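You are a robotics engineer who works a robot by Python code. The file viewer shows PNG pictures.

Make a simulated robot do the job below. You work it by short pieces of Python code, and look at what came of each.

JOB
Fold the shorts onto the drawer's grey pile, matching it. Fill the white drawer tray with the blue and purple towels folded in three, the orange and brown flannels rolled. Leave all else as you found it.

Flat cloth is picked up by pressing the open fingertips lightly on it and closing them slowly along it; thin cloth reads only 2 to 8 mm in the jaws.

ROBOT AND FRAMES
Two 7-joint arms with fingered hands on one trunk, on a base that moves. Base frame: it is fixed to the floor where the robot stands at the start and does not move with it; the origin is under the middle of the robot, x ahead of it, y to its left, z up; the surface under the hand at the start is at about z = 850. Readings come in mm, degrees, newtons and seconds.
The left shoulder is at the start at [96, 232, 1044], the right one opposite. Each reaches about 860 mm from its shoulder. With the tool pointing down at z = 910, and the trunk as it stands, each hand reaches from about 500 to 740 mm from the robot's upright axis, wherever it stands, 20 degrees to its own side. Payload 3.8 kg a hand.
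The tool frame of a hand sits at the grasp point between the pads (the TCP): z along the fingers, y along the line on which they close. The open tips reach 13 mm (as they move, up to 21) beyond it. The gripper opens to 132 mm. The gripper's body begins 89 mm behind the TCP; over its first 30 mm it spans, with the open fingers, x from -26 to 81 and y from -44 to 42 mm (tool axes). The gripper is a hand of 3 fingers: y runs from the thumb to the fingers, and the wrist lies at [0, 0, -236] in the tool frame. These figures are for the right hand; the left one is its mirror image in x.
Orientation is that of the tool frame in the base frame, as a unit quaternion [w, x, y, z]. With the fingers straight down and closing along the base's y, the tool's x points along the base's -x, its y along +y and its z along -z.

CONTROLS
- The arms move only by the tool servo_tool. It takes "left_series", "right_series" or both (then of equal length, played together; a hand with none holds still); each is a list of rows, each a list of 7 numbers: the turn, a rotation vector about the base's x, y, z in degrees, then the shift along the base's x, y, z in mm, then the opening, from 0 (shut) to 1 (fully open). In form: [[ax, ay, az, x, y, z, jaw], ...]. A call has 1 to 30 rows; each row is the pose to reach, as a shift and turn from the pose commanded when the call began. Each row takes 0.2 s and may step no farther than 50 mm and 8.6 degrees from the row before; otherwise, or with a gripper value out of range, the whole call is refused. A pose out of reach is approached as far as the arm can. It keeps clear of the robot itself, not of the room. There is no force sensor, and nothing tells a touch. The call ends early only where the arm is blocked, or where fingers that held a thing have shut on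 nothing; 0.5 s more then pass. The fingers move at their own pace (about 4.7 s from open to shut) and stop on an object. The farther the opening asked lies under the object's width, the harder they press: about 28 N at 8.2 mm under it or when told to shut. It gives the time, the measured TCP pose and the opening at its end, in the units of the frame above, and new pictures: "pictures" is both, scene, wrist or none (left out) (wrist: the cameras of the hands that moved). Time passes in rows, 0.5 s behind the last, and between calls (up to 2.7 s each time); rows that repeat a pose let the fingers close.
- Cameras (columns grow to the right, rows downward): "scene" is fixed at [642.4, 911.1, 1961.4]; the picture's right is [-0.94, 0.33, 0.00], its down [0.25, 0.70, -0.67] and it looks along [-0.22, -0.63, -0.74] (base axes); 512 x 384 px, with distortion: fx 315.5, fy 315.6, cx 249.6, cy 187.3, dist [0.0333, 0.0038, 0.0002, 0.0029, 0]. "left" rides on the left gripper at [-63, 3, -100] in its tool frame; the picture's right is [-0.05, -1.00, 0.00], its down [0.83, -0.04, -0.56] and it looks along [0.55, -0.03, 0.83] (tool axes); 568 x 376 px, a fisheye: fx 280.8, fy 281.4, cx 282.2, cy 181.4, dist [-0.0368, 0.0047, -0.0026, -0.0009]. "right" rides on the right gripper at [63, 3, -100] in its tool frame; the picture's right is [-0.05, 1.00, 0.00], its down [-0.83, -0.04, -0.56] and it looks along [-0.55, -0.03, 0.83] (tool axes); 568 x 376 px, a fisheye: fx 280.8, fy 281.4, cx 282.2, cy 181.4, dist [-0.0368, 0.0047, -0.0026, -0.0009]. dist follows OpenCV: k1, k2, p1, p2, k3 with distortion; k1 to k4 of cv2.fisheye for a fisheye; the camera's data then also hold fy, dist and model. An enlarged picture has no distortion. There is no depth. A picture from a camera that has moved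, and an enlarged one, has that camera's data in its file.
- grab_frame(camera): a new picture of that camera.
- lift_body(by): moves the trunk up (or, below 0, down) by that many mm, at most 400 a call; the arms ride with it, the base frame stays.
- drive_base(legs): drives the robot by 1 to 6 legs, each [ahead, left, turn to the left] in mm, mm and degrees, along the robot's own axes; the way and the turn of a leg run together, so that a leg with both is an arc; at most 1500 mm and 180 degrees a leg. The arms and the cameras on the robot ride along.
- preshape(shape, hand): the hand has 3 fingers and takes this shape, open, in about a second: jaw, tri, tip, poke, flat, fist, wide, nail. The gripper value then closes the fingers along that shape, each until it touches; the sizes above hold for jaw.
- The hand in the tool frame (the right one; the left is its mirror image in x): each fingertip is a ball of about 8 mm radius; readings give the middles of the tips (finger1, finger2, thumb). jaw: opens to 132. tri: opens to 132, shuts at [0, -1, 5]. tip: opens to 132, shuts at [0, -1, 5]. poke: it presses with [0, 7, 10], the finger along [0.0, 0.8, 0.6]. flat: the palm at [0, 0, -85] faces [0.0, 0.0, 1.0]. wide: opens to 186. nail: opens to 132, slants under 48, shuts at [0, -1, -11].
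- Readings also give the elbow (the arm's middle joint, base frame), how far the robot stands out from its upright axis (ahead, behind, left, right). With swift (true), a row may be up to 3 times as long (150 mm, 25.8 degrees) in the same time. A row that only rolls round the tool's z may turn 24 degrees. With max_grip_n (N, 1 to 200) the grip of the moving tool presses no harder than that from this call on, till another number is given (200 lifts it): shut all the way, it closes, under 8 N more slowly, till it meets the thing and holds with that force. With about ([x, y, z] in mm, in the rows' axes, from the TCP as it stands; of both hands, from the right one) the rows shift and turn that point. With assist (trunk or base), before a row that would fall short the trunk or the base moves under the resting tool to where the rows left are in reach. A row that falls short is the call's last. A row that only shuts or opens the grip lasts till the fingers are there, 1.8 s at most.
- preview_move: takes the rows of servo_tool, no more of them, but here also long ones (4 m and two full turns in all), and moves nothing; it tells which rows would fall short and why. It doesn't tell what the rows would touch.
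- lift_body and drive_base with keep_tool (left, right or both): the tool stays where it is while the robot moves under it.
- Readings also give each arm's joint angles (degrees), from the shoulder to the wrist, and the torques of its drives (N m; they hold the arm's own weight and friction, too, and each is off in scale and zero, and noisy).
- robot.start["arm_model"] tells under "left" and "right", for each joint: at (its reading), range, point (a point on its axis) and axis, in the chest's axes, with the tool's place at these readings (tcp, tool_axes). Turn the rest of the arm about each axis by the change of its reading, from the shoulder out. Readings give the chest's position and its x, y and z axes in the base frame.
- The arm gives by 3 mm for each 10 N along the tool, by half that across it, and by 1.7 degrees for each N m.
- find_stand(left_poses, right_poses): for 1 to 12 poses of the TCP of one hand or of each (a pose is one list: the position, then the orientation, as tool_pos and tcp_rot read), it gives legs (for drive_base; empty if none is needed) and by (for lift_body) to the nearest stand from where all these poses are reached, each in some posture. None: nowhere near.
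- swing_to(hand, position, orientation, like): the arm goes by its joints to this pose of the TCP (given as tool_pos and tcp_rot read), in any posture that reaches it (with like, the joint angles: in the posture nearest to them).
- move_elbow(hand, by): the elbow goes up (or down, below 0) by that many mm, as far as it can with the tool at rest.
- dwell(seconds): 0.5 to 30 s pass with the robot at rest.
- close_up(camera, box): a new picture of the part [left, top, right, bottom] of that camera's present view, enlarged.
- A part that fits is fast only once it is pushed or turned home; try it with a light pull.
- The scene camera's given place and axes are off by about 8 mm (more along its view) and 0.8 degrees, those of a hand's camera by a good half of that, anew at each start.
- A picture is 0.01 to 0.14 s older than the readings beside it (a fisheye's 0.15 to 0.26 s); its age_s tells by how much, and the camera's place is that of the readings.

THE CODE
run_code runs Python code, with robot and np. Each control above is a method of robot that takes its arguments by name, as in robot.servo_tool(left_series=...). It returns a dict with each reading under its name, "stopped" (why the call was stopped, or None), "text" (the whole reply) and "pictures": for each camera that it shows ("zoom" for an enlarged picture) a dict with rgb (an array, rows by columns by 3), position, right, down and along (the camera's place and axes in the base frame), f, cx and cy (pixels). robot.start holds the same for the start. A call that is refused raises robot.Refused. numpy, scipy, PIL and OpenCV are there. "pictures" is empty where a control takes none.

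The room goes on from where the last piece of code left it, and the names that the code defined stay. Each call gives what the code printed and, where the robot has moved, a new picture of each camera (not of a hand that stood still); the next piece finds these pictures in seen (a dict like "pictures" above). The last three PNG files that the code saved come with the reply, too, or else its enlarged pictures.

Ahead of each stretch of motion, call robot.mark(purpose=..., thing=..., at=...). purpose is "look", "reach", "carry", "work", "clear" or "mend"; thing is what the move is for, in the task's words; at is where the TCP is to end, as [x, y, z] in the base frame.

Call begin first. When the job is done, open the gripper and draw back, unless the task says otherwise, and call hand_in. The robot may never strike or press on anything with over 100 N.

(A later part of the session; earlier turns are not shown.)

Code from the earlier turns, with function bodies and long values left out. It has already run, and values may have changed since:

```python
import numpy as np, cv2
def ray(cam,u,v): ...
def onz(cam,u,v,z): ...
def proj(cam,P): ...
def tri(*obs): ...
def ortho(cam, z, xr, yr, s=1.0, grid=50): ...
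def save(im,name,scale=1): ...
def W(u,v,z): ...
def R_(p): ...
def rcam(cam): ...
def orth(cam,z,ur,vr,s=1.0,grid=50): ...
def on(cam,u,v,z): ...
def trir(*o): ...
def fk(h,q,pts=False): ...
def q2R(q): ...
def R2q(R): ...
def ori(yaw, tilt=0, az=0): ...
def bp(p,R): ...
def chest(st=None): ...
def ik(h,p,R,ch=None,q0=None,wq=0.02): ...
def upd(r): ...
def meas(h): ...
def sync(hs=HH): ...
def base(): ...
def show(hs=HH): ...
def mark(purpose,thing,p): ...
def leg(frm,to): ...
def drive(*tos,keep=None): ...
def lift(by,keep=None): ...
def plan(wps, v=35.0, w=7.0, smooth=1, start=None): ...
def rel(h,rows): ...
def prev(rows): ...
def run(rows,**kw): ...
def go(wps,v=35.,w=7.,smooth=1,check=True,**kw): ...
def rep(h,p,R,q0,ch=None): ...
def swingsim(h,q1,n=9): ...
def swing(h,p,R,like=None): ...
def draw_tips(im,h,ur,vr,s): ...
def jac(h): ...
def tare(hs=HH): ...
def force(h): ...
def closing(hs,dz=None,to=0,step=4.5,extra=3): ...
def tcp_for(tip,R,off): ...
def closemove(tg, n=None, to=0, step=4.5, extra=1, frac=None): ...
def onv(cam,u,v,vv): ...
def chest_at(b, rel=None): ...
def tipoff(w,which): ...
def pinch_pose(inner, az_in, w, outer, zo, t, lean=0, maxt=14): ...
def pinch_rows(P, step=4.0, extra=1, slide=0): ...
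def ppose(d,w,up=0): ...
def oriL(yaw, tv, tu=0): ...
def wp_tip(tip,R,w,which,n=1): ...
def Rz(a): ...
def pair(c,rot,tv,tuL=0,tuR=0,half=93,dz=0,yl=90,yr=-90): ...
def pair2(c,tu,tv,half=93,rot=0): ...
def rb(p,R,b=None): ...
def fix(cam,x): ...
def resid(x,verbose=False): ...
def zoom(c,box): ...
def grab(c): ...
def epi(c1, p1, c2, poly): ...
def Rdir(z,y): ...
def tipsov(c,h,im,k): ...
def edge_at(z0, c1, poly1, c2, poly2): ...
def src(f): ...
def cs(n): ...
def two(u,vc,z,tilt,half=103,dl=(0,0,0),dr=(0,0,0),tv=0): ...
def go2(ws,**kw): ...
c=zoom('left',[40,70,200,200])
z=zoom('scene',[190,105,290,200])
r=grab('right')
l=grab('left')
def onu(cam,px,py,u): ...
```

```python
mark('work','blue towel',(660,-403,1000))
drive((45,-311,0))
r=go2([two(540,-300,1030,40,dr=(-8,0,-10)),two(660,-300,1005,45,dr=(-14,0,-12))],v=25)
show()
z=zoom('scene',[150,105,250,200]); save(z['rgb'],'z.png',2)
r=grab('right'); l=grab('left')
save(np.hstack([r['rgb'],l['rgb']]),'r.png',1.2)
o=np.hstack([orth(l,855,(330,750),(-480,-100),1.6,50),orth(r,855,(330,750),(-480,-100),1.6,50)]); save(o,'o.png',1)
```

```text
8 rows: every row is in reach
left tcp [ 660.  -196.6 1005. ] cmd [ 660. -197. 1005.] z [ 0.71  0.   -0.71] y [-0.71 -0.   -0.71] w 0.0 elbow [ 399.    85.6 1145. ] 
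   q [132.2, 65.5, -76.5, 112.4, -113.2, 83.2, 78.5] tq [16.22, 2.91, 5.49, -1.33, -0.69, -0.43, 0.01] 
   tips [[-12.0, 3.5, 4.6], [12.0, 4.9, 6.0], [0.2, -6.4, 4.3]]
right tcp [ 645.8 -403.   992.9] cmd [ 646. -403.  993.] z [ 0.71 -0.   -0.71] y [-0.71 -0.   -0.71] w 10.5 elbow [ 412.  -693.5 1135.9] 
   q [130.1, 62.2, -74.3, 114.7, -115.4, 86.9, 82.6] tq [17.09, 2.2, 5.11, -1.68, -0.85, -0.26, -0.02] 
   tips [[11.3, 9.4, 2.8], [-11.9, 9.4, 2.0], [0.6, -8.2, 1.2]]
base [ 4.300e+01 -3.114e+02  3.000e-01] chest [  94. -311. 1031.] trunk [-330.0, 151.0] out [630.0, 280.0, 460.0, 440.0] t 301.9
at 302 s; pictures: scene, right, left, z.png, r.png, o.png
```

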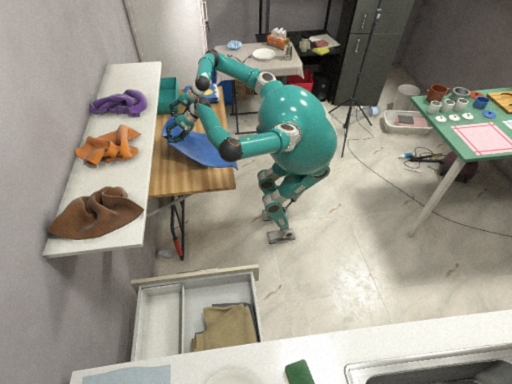

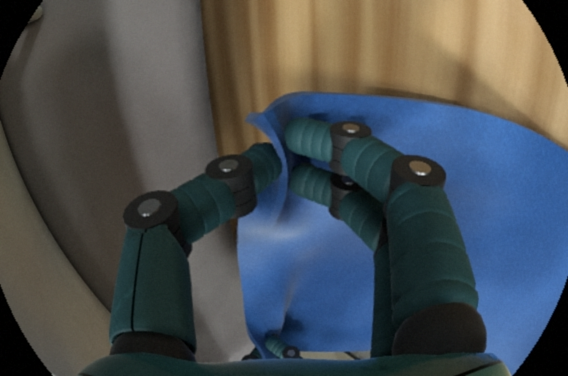

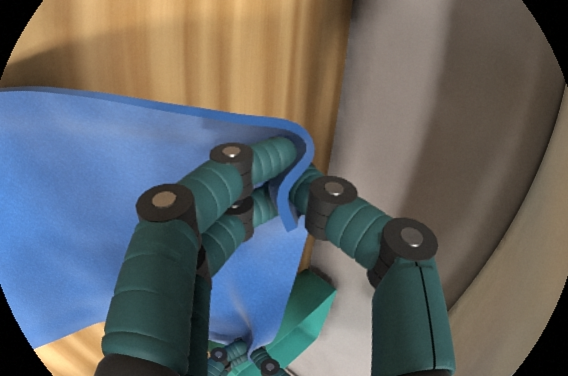

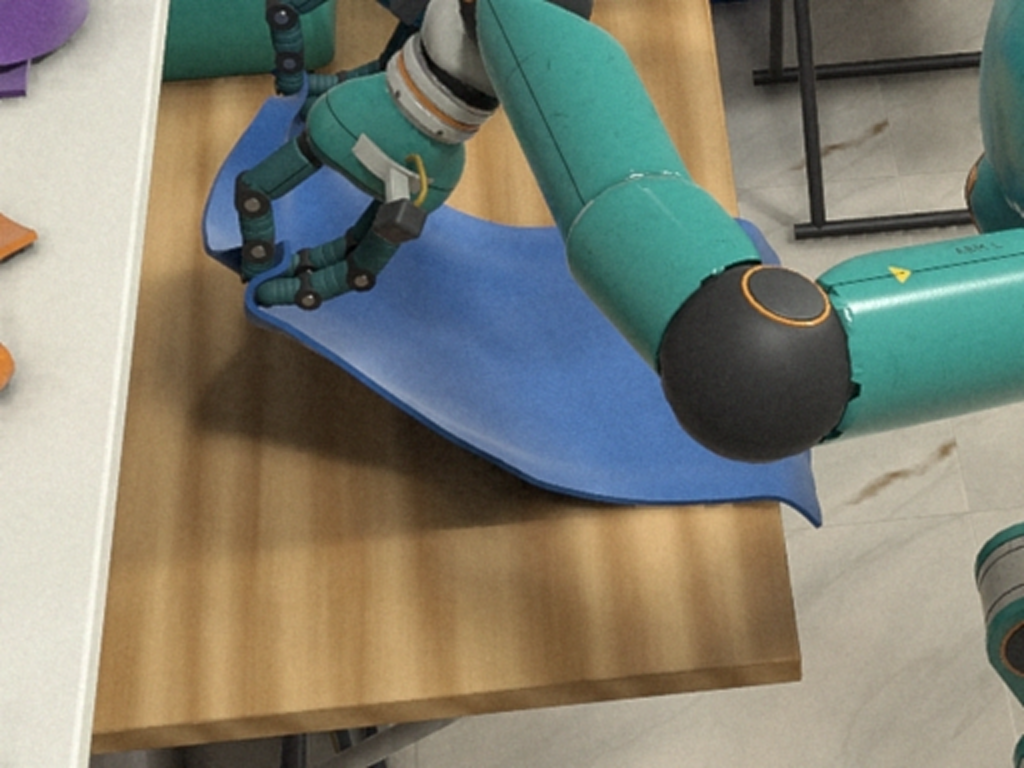

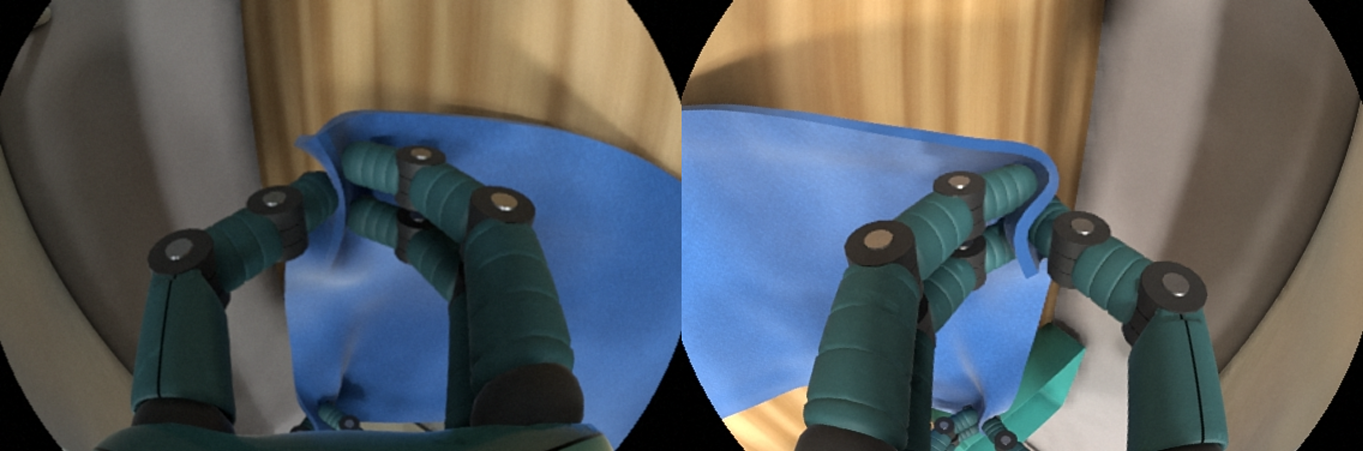

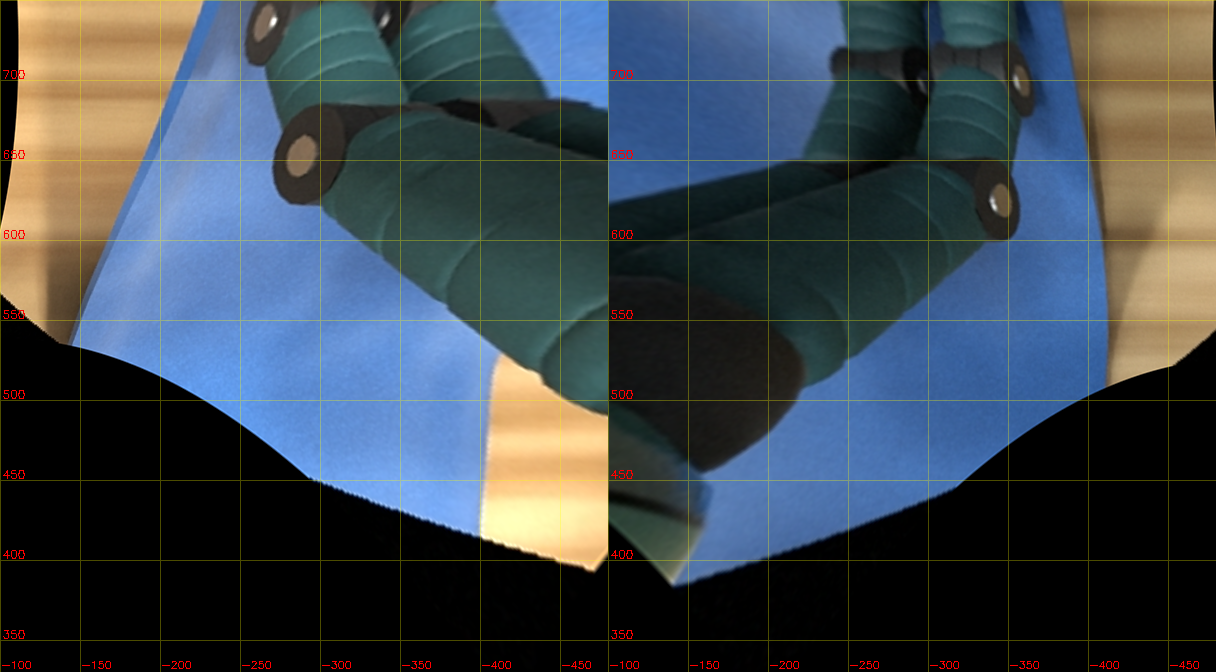

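```python
print(on(z,820/2,523/2,840),on(z,640/2,502/2,855),on(z,740/2,219/2,855),on(z,520/2,226/2,855))
mark('work','blue towel',(715,-375,975))
r=go2([two(728,-272,988,45,dr=(-14,0,-12))],v=18)
show()
z=zoom('scene',[150,105,250,200]); save(z['rgb'],'z.png',2)
save(orth(z,855,(330,800),(-480,-60),1.8,50),'o.png',1)
```

```text
[ 354.5 -110.8  840. ] [ 463.1 -130.1  855. ] [ 373.9 -397.5  855. ] [ 523.8 -411.8  855. ]
5 rows: every row is in reach
left tcp [ 727.3 -169.2  988.5] cmd [ 728. -169.  988.] z [ 0.71  0.   -0.71] y [-0.71 -0.   -0.71] w 0.0 elbow [ 406.2   84.9 1125.2] 
   q [127.6, 64.4, -77.0, 99.8, -115.5, 75.4, 68.4] tq [18.79, 3.44, 5.76, -0.7, -0.68, -0.33, -0.05] 
   tips [[-12.0, 3.5, 4.6], [12.0, 4.9, 6.0], [0.2, -6.4, 4.3]]
right tcp [ 713.4 -375.1  976.9] cmd [ 714. -375.  976.] z [ 0.71 -0.   -0.71] y [-0.71 -0.   -0.71] w 10.2 elbow [ 436.5 -651.2 1118.1] 
   q [127.9, 53.3, -75.9, 98.1, -119.3, 81.4, 75.9] tq [20.11, 2.9, 5.47, -0.89, -0.81, -0.35, -0.04] 
   tips [[11.3, 9.4, 2.8], [-11.9, 9.4, 2.0], [0.6, -8.2, 1.2]]
base [ 4.290e+01 -3.115e+02  3.000e-01] chest [  94. -311. 1031.] trunk [-330.0, 151.0] out [700.0, 280.0, 460.0, 400.0] t 304.1
at 304 s; pictures: scene, right, left, z.png, o.png
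```

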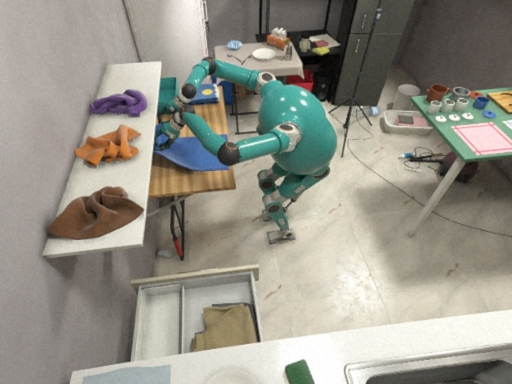

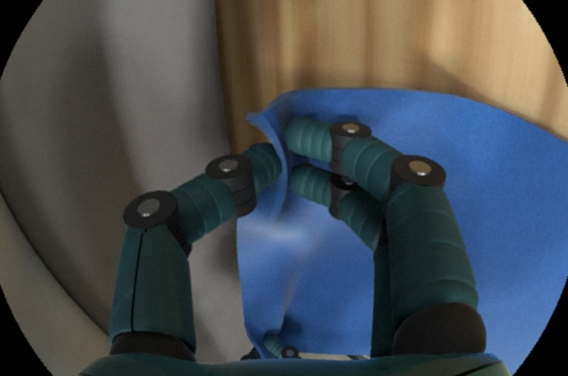

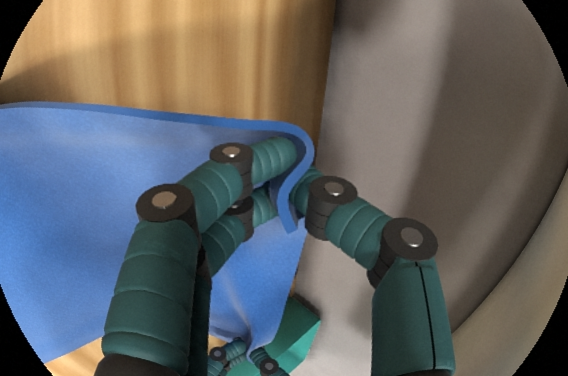

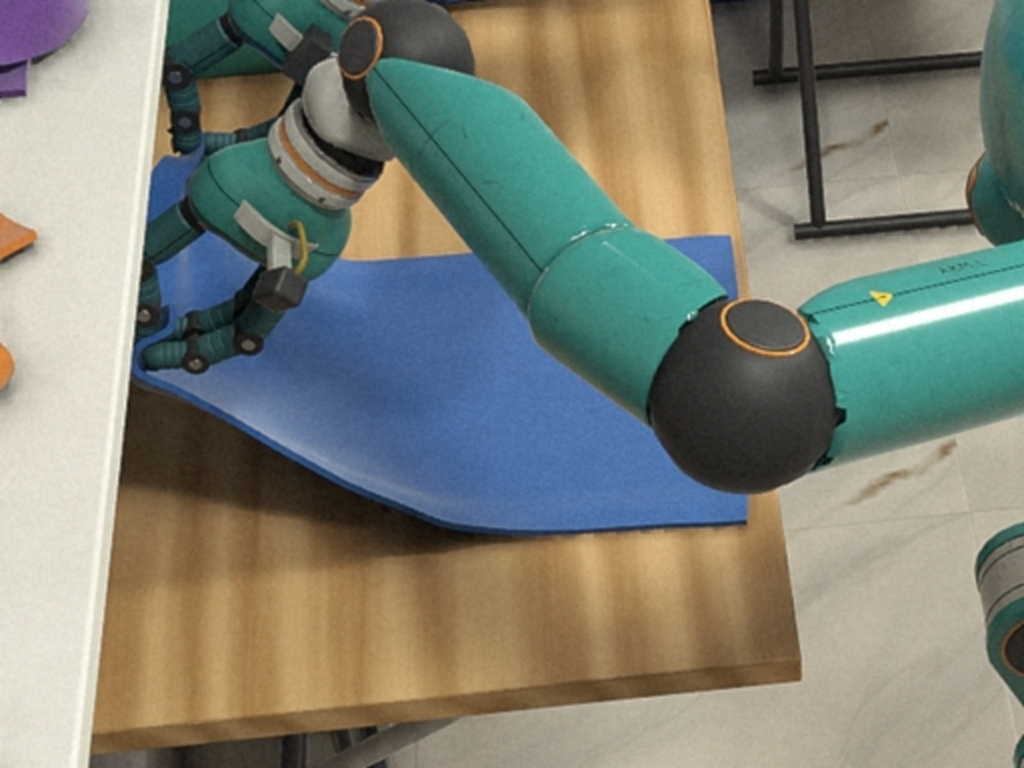

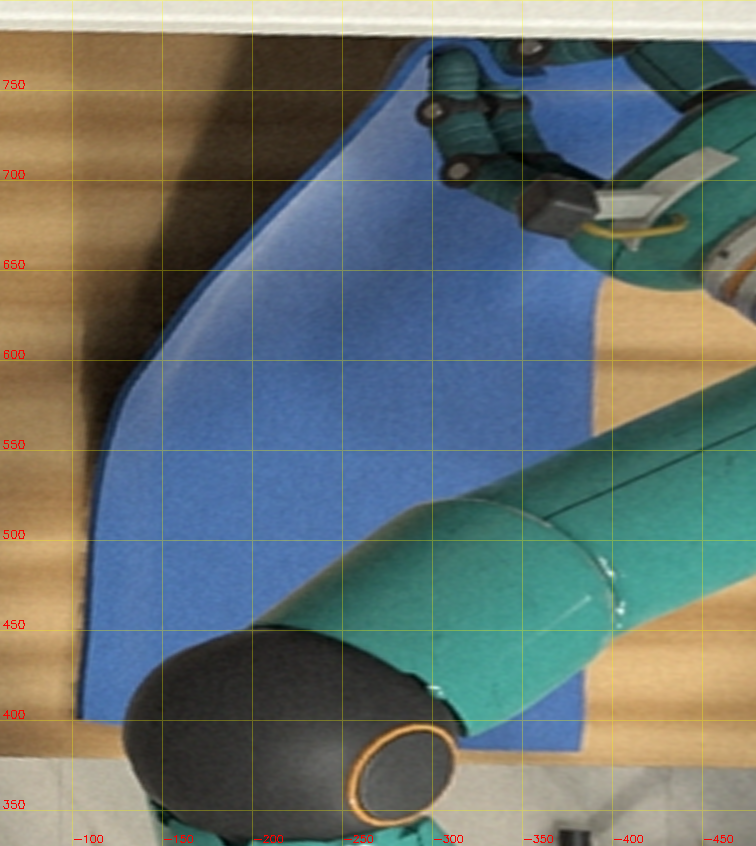

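```python
mark('work','blue towel',(588,-357,898))
r=go2([two(742,-250,984,45,half=108),two(716,-248,977,45,half=109),two(680,-247,964,45,half=110),two(642,-247,955,45,half=110),two(610,-247,932,45,half=110),two(590,-247,900,45,half=110)],v=14)
show()
z=zoom('scene',[150,105,250,200]); save(z['rgb'],'z.png',2)
r=grab('right'); l=grab('left')
save(np.hstack([r['rgb'],l['rgb']]),'r.png',1.2)
save(orth(z,855,(330,800),(-480,-60),1.8,50),'o.png',1)
```

```text
17 rows: every row is in reach
left tcp [ 588.8 -136.8  899.8] cmd [ 590. -137.  900.] z [ 0.71  0.   -0.71] y [-0.71 -0.   -0.71] w 0.0 elbow [ 358.8  153.3 1102. ] 
   q [119.6, 78.6, -79.7, 135.8, -126.4, 80.1, 90.8] tq [13.42, 2.92, 4.58, -0.34, -0.58, -0.25, -0.02] 
   tips [[-12.0, 3.5, 4.6], [12.0, 4.9, 6.0], [0.2, -6.4, 4.3]]
right tcp [ 589.8 -356.9  900. ] cmd [ 590. -357.  900.] z [ 0.71 -0.   -0.71] y [-0.71 -0.   -0.71] w 10.2 elbow [ 441.1 -653.7 1096.1] 
   q [124.4, 53.0, -79.8, 125.1, -125.9, 92.1, 101.0] tq [17.13, 2.06, 4.99, -1.11, -0.65, 0.12, -0.11] 
   tips [[11.3, 9.4, 2.8], [-11.9, 9.4, 2.0], [0.6, -8.2, 1.2]]
base [ 4.300e+01 -3.114e+02  3.000e-01] chest [  94. -311. 1029.] trunk [-330.0, 151.0] out [560.0, 280.0, 530.0, 400.0] t 308.0
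at 308 s; pictures: scene, right, left, z.png, r.png, o.png
```

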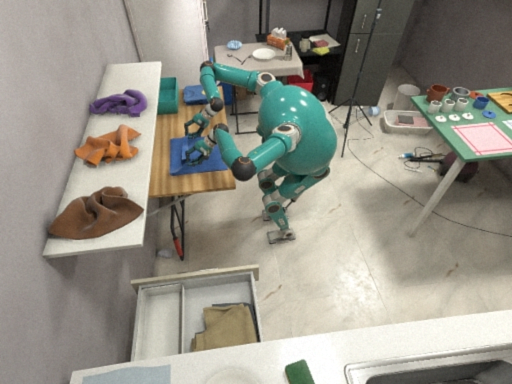

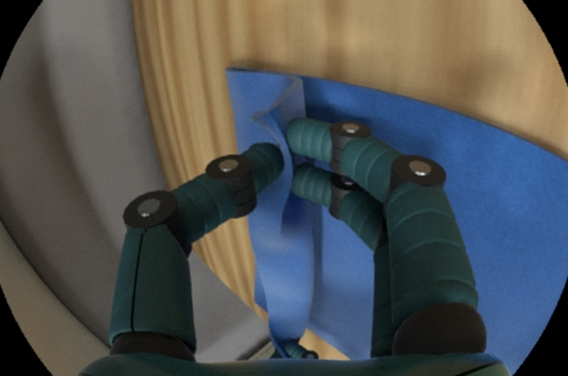

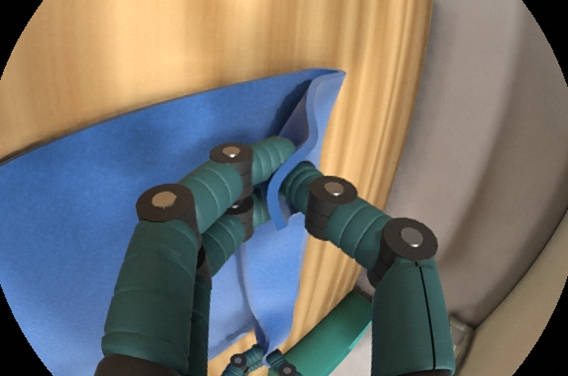

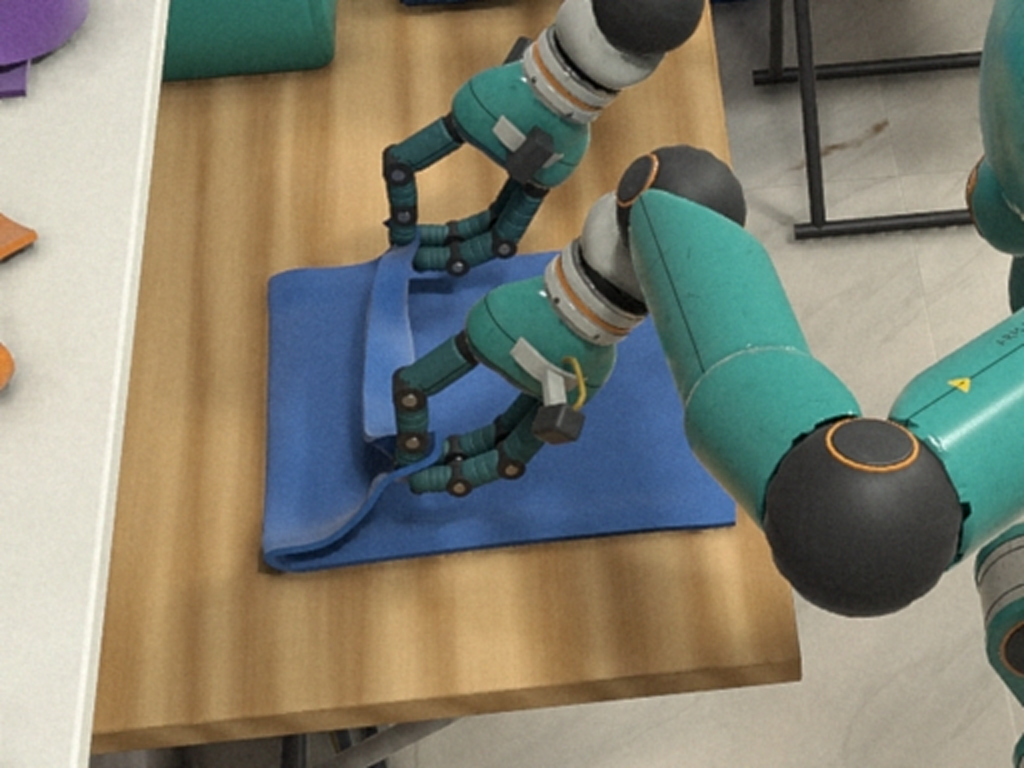

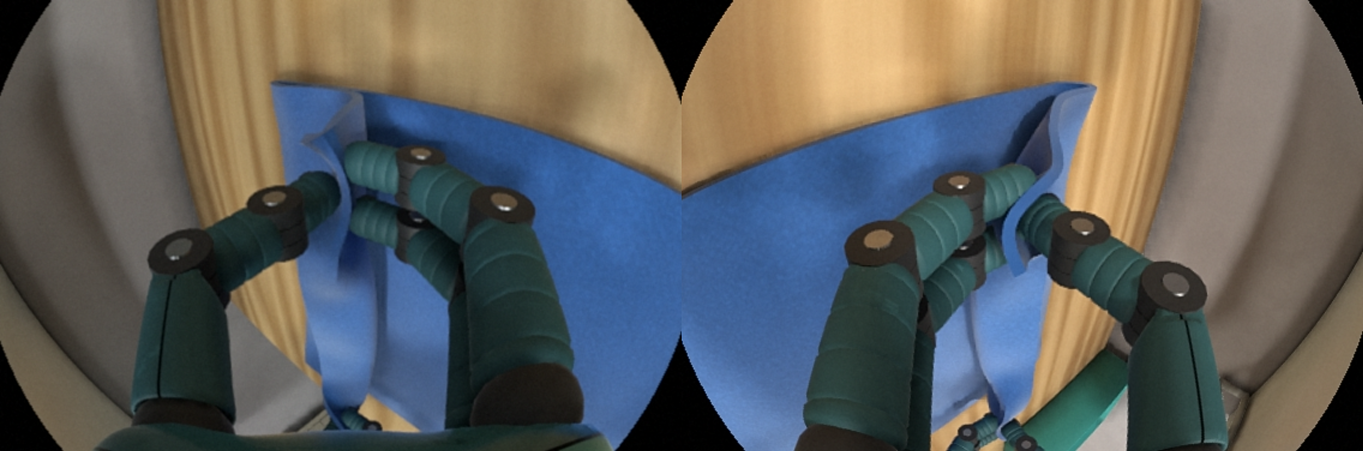

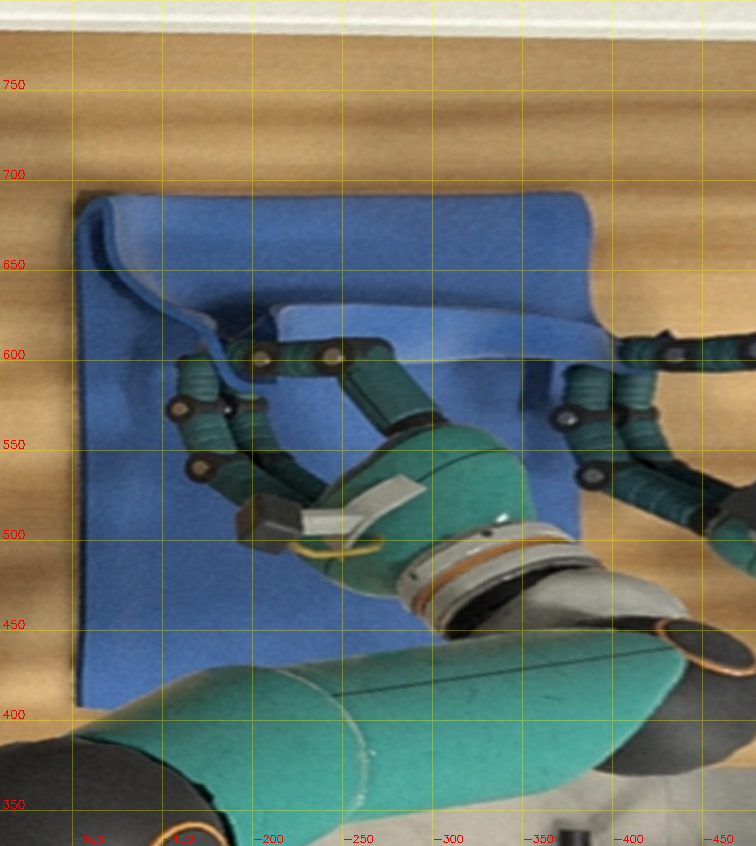

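```python
mark('work','blue towel',(562,-351,895))
r=go2([two(562,-246,895,47,half=104)],v=8)
z=zoom('scene',[160,115,240,190]); save(z['rgb'],'z.png',2)
save(orth(z,855,(380,730),(-450,-70),2,50),'o.png',1)
```

```text
4 rows: every row is in reach
at 310 s; pictures: scene, right, left, z.png, o.png
```

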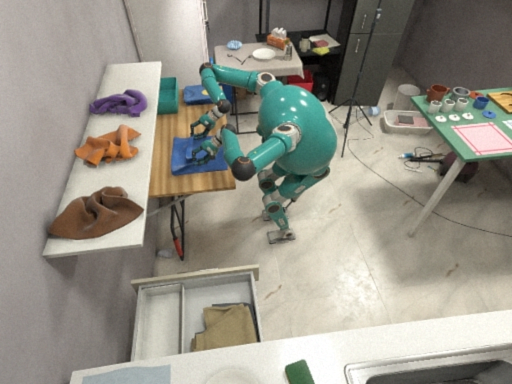

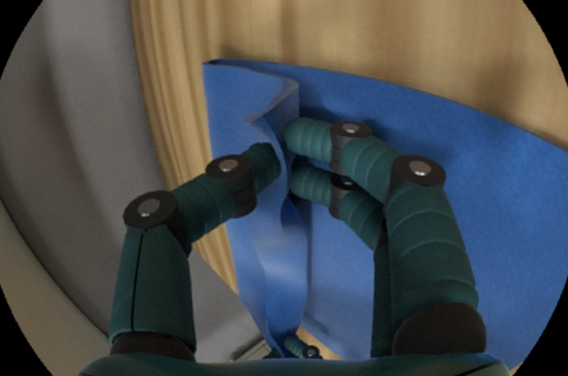

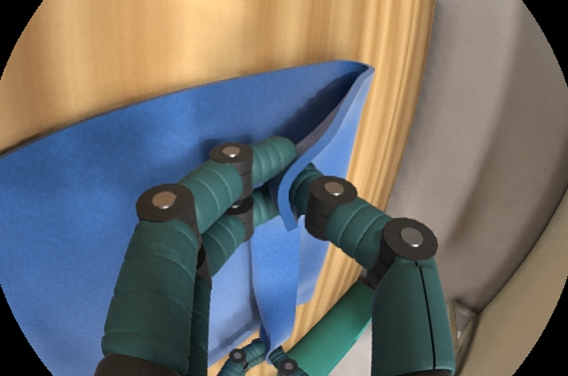

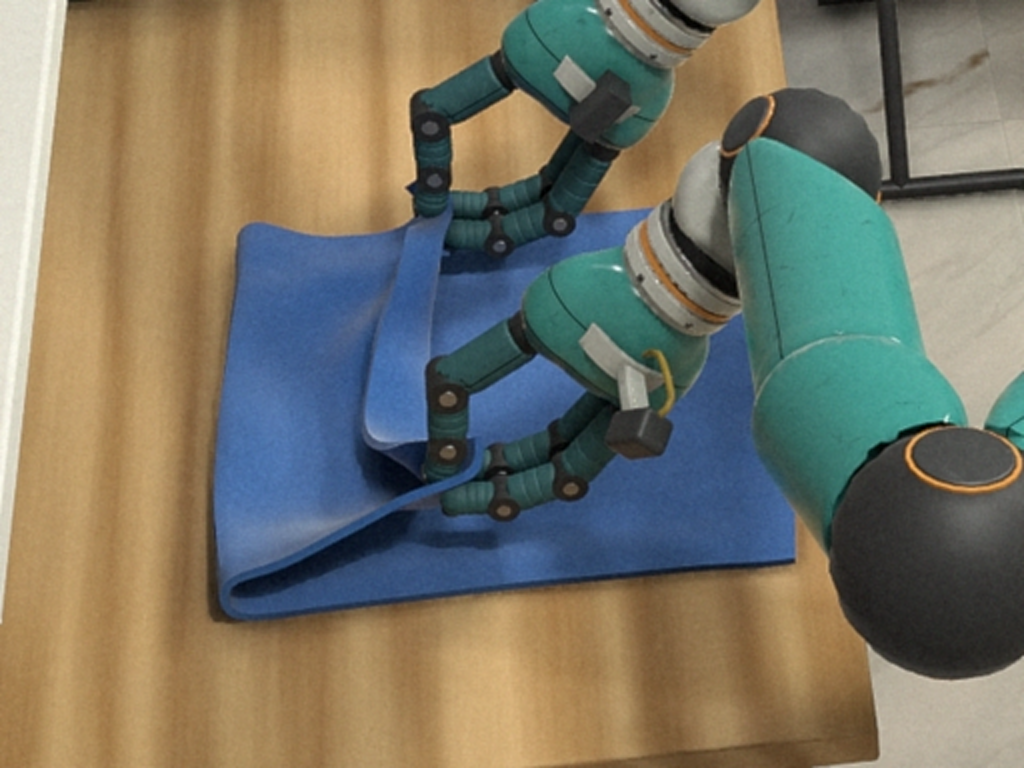

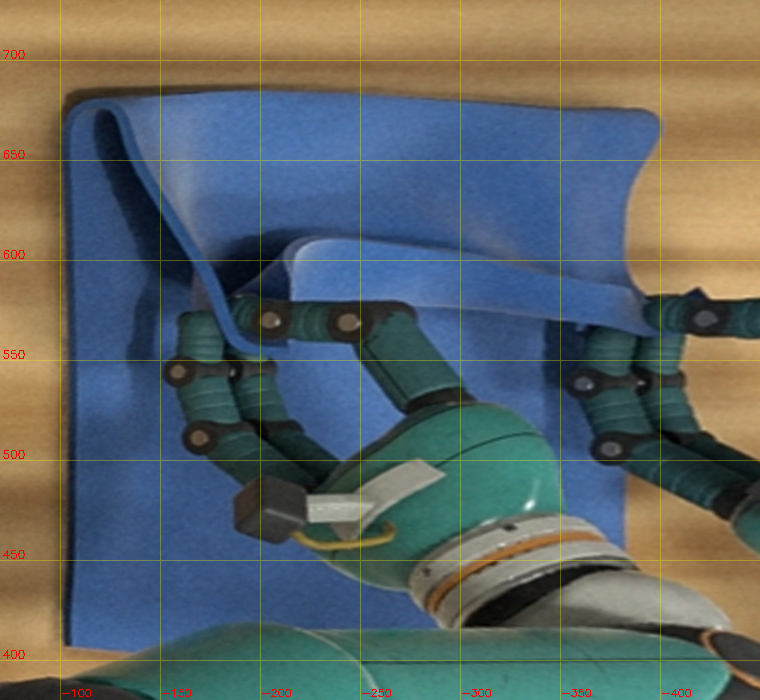

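```python
mark('clear','blue towel',(548,-354,886))
go({'left':[((561,-139,893),ori(180,40,0),14,3),wp_tip(np.array([570,-138,886.]),ori(180,18,0),30,'thumb',3)],
    'right':[((561,-353,893),ori(180,40,0),20,3),wp_tip(np.array([570,-354,889.]),ori(180,18,0),30,'thumb',3)]},v=10)
show()
z=zoom('scene',[160,115,240,190]); save(z['rgb'],'z.png',2)
r=grab('right'); l=grab('left')
save(np.hstack([r['rgb'],l['rgb']]),'r.png',1.5)
```

```text
7 rows: every row is in reach
left tcp [ 545.8 -137.2  881.4] cmd [ 545.9 -138.   882.4] z [ 0.31 -0.   -0.95] y [-0.95 -0.   -0.31] w 30.2 elbow [ 366.   142.5 1114. ] 
   q [122.0, 76.4, -77.4, 123.9, -93.8, 82.6, 76.3] tq [15.14, 3.82, 5.29, -0.24, -0.19, -0.29, -0.15] 
   tips [[-11.8, 23.0, 4.0], [12.5, 23.0, 4.9], [-0.9, -23.7, 3.9]]
right tcp [ 545.7 -354.4  886.4] cmd [ 545.9 -354.   885.4] z [ 0.31  0.   -0.95] y [-0.95 -0.   -0.31] w 30.8 elbow [ 441.5 -651.3 1096. ] 
   q [122.8, 52.2, -72.2, 113.7, -96.8, 91.6, 88.9] tq [17.48, 2.59, 5.24, -1.09, -0.3, -0.12, -0.09] 
   tips [[12.4, 23.4, 5.2], [-11.8, 23.3, 5.5], [-0.1, -24.4, 4.9]]
base [ 4.300e+01 -3.114e+02  3.000e-01] chest [  93. -311. 1032.] trunk [-330.0, 151.0] out [550.0, 280.0, 520.0, 400.0] t 312.6
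at 313 s; pictures: scene, right, left, z.png, r.png
```

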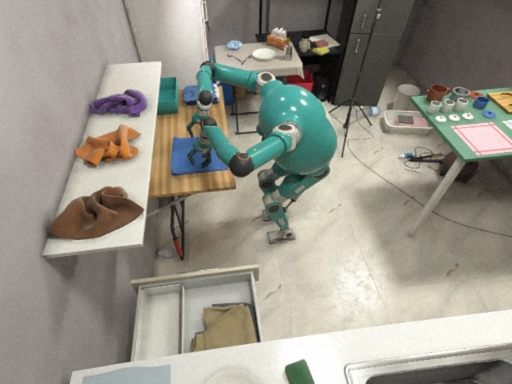

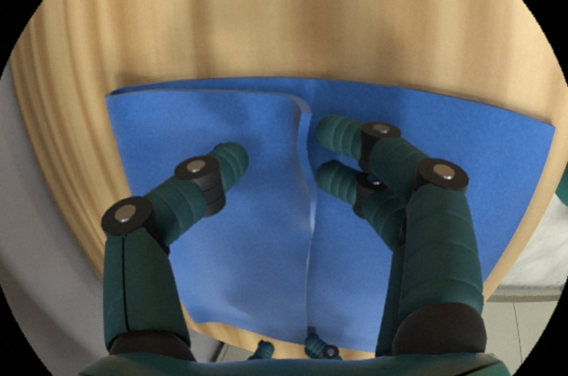

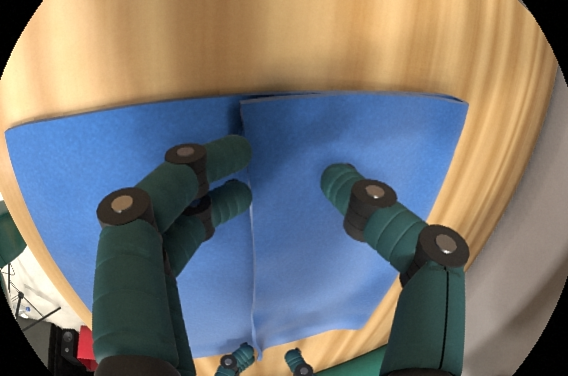

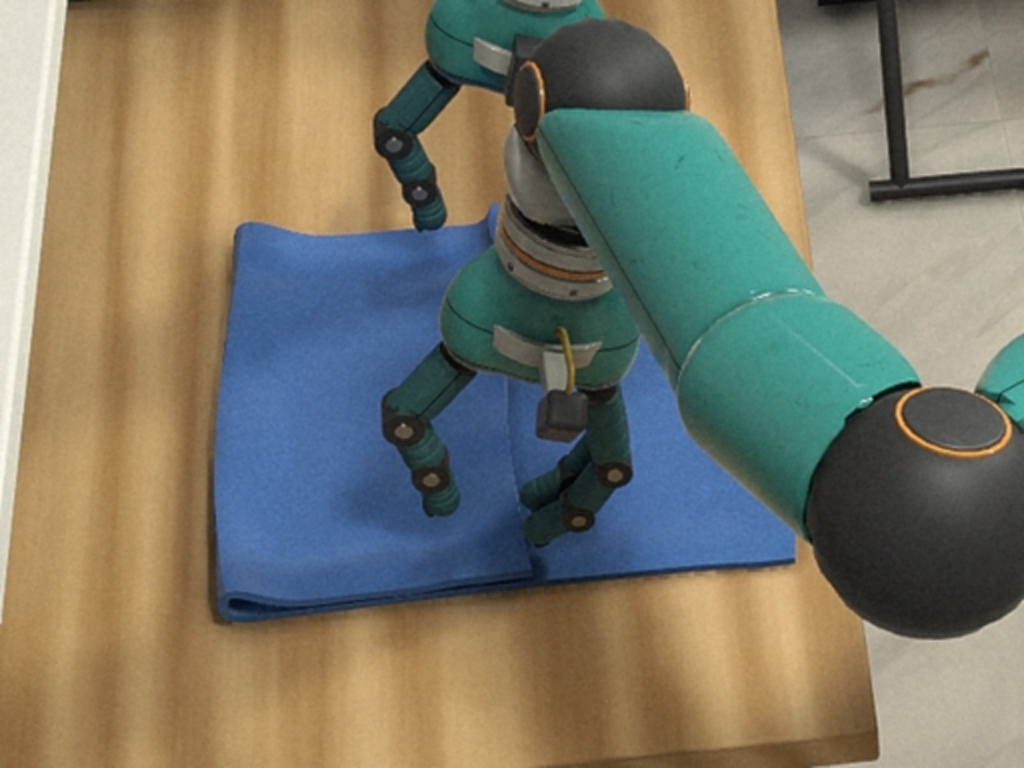

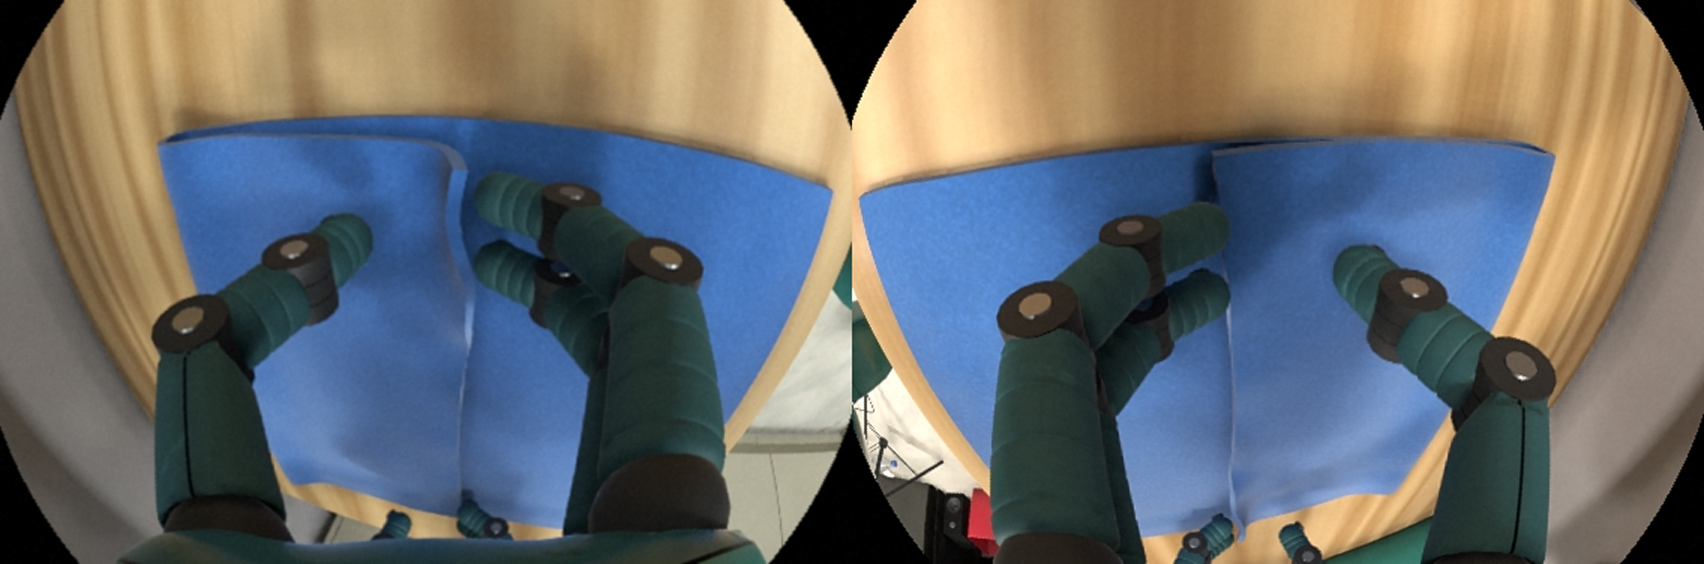

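```python
o=np.hstack([orth(l,857,(370,720),(-250,-70),2.2,20),orth(r,857,(370,720),(-420,-250),2.2,20)]); save(o,'o.png',1)
print('L near',on(l,(860-852)/1.5,197/1.5,855),'E1',on(l,(1213-852)/1.5,152/1.5,862),'apex',on(l,(1553-852)/1.5,155/1.5,860))
print('R near',on(r,833/1.5,190/1.5,855),'E1',on(r,468/1.5,170/1.5,875),on(r,467/1.5,330/1.5,865),'apex',on(r,158/1.5,143/1.5,862))
```

```text
L near [ 406.5 -100.8  855. ] E1 [ 529.  -103.5  862. ] apex [ 682.8 -101.6  860. ]
R near [ 403.4 -382.9  855. ] E1 [ 535.  -373.5  875. ] [ 537.4 -303.2  865. ] apex [ 691.5 -379.6  862. ]
at 313 s; pictures: o.png
```

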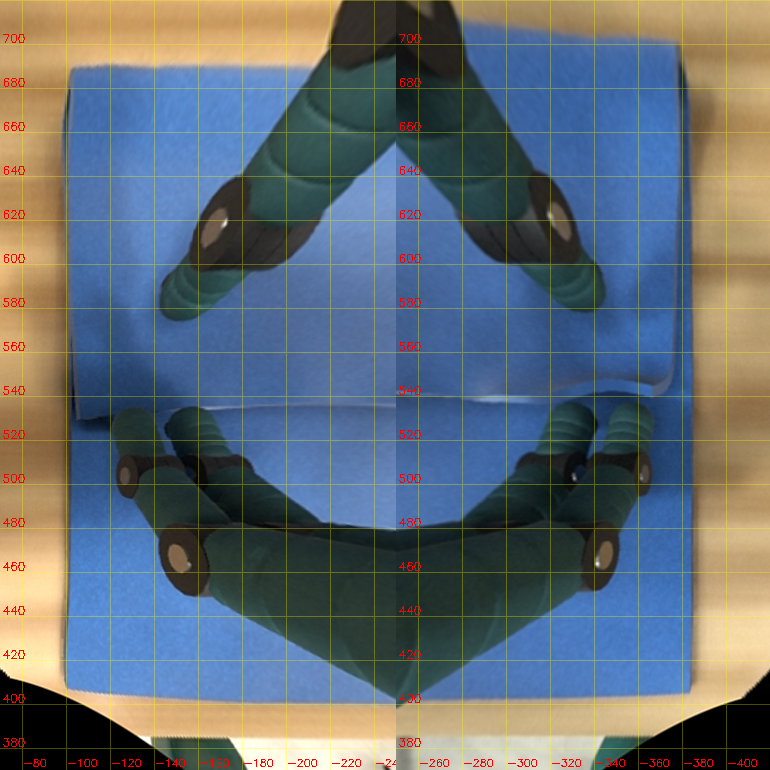

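```python
P={'left':dict(inner=(459,-129),az_in=0,outer='fingers',zo=856.5,t=1.5,lean=0,slide=0.0,wend=6,maxt=3),
   'right':dict(inner=(456,-355),az_in=0,outer='fingers',zo=860.5,t=1.5,lean=0,slide=0.0,wend=6,maxt=3)}
mark('reach','blue towel',(423,-355,866))
go({'left':[((535,-137,905),ori(180,14,0),40),((470,-131,905),ori(180,4,0),50),ppose(P['left'],50,20),ppose(P['left'],50,0)+(4,)],
    'right':[((535,-354,908),ori(180,14,0),40),((470,-355,908),ori(180,4,0),50),ppose(P['right'],50,20),ppose(P['right'],50,0)+(4,)]},v=24)
show()
r=grab('right'); l=grab('left')
save(np.hstack([r['rgb'],l['rgb']]),'r.png',1.5)
```

```text
12 rows: every row is in reach
left tcp [ 424.7 -127.9  863.7] cmd [ 424.9 -129.   862. ] z [ 0.02  0.   -1.  ] y [-1.   -0.   -0.02] w 50.2 elbow [ 345.3  159.9 1116.1] 
   q [122.6, 81.5, -76.7, 135.4, -76.5, 85.6, 81.3] tq [11.23, 2.47, 3.7, -0.34, 0.1, -0.37, -0.09] 
   tips [[-11.5, 32.6, 5.1], [12.4, 32.4, 4.4], [-0.3, -33.5, 4.1]]
right tcp [ 421.8 -355.3  866.6] cmd [ 421.9 -355.   866. ] z [ 0.02  0.   -1.  ] y [-1.   -0.   -0.02] w 50.0 elbow [ 443.  -653.1 1086.1] 
   q [121.6, 52.2, -69.4, 124.8, -79.8, 92.1, 100.5] tq [15.66, 2.2, 4.3, -0.23, -0.01, -0.19, 0.01] 
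   tips [[11.8, 32.4, 4.5], [-11.7, 33.1, 4.6], [-1.0, -33.9, 4.1]]
base [ 4.290e+01 -3.115e+02  3.000e-01] chest [  94. -311. 1030.] trunk [-330.0, 151.0] out [460.0, 280.0, 540.0, 400.0] t 315.5
at 315 s; pictures: scene, right, left, r.png
```

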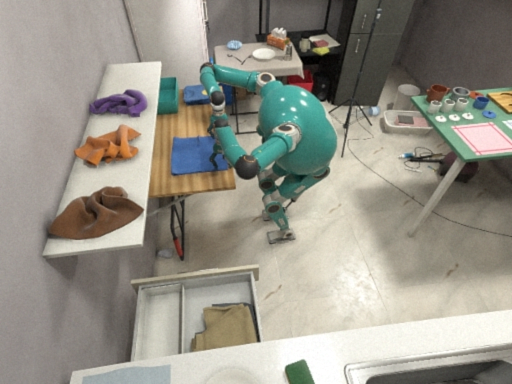

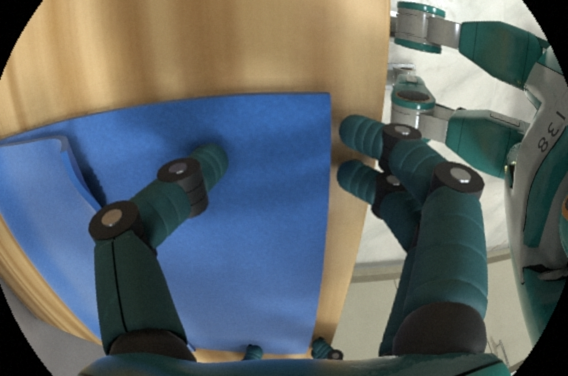

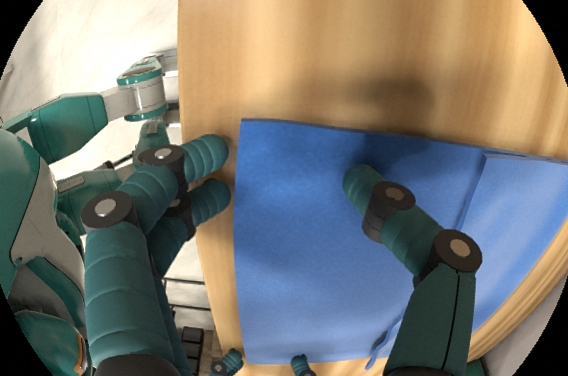

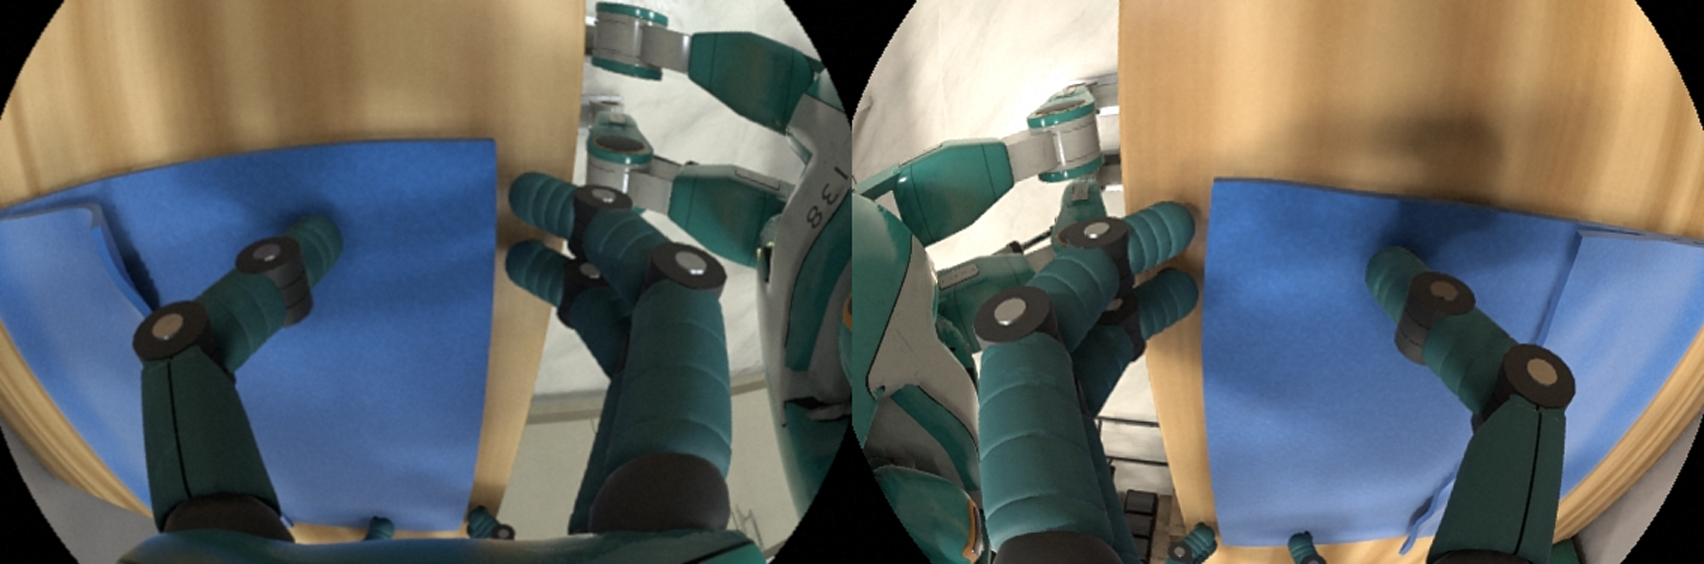

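```python
P['right']['zo']=859.0
mark('reach','blue towel',(445,-355,865))
run(pinch_rows(P,step=4.5,extra=2))
show()
b=zoom('right',[170,50,400,280]); c=zoom('left',[170,50,400,280]); save(np.hstack([b['rgb'],c['rgb']]),'b.png',1.3)
```

```text
left tcp [ 447.2 -129.   864.6] cmd [ 446.8 -129.   861.9] z [ 0.06 -0.   -1.  ] y [-1.   -0.   -0.06] w 0.2 elbow [ 348.9  157.5 1112.9] 
   q [122.0, 80.6, -76.5, 132.6, -78.9, 85.5, 79.5] tq [10.08, 1.48, 2.53, -0.02, 0.47, -0.2, -0.1] 
   tips [[-12.1, 6.1, 4.9], [11.6, 6.9, 3.5], [-0.4, -4.3, 1.2]]
right tcp [ 442.9 -355.1  864.7] cmd [ 443.8 -355.   864.4] z [ 0.05  0.   -1.  ] y [-1.   -0.   -0.05] w 9.8 elbow [ 443.  -653.3 1083.8] 
   q [121.3, 52.2, -70.0, 122.1, -82.0, 92.5, 97.6] tq [17.3, 2.48, 4.68, -0.72, -0.07, 0.03, -0.07] 
   tips [[11.3, 7.1, 3.0], [-12.3, 8.3, 3.2], [0.1, -7.1, 1.3]]
base [ 4.300e+01 -3.114e+02  2.000e-01] chest [  94. -311. 1029.] trunk [-330.0, 151.0] out [470.0, 280.0, 540.0, 400.0] t 318.7
at 319 s; pictures: scene, right, left, b.png
```

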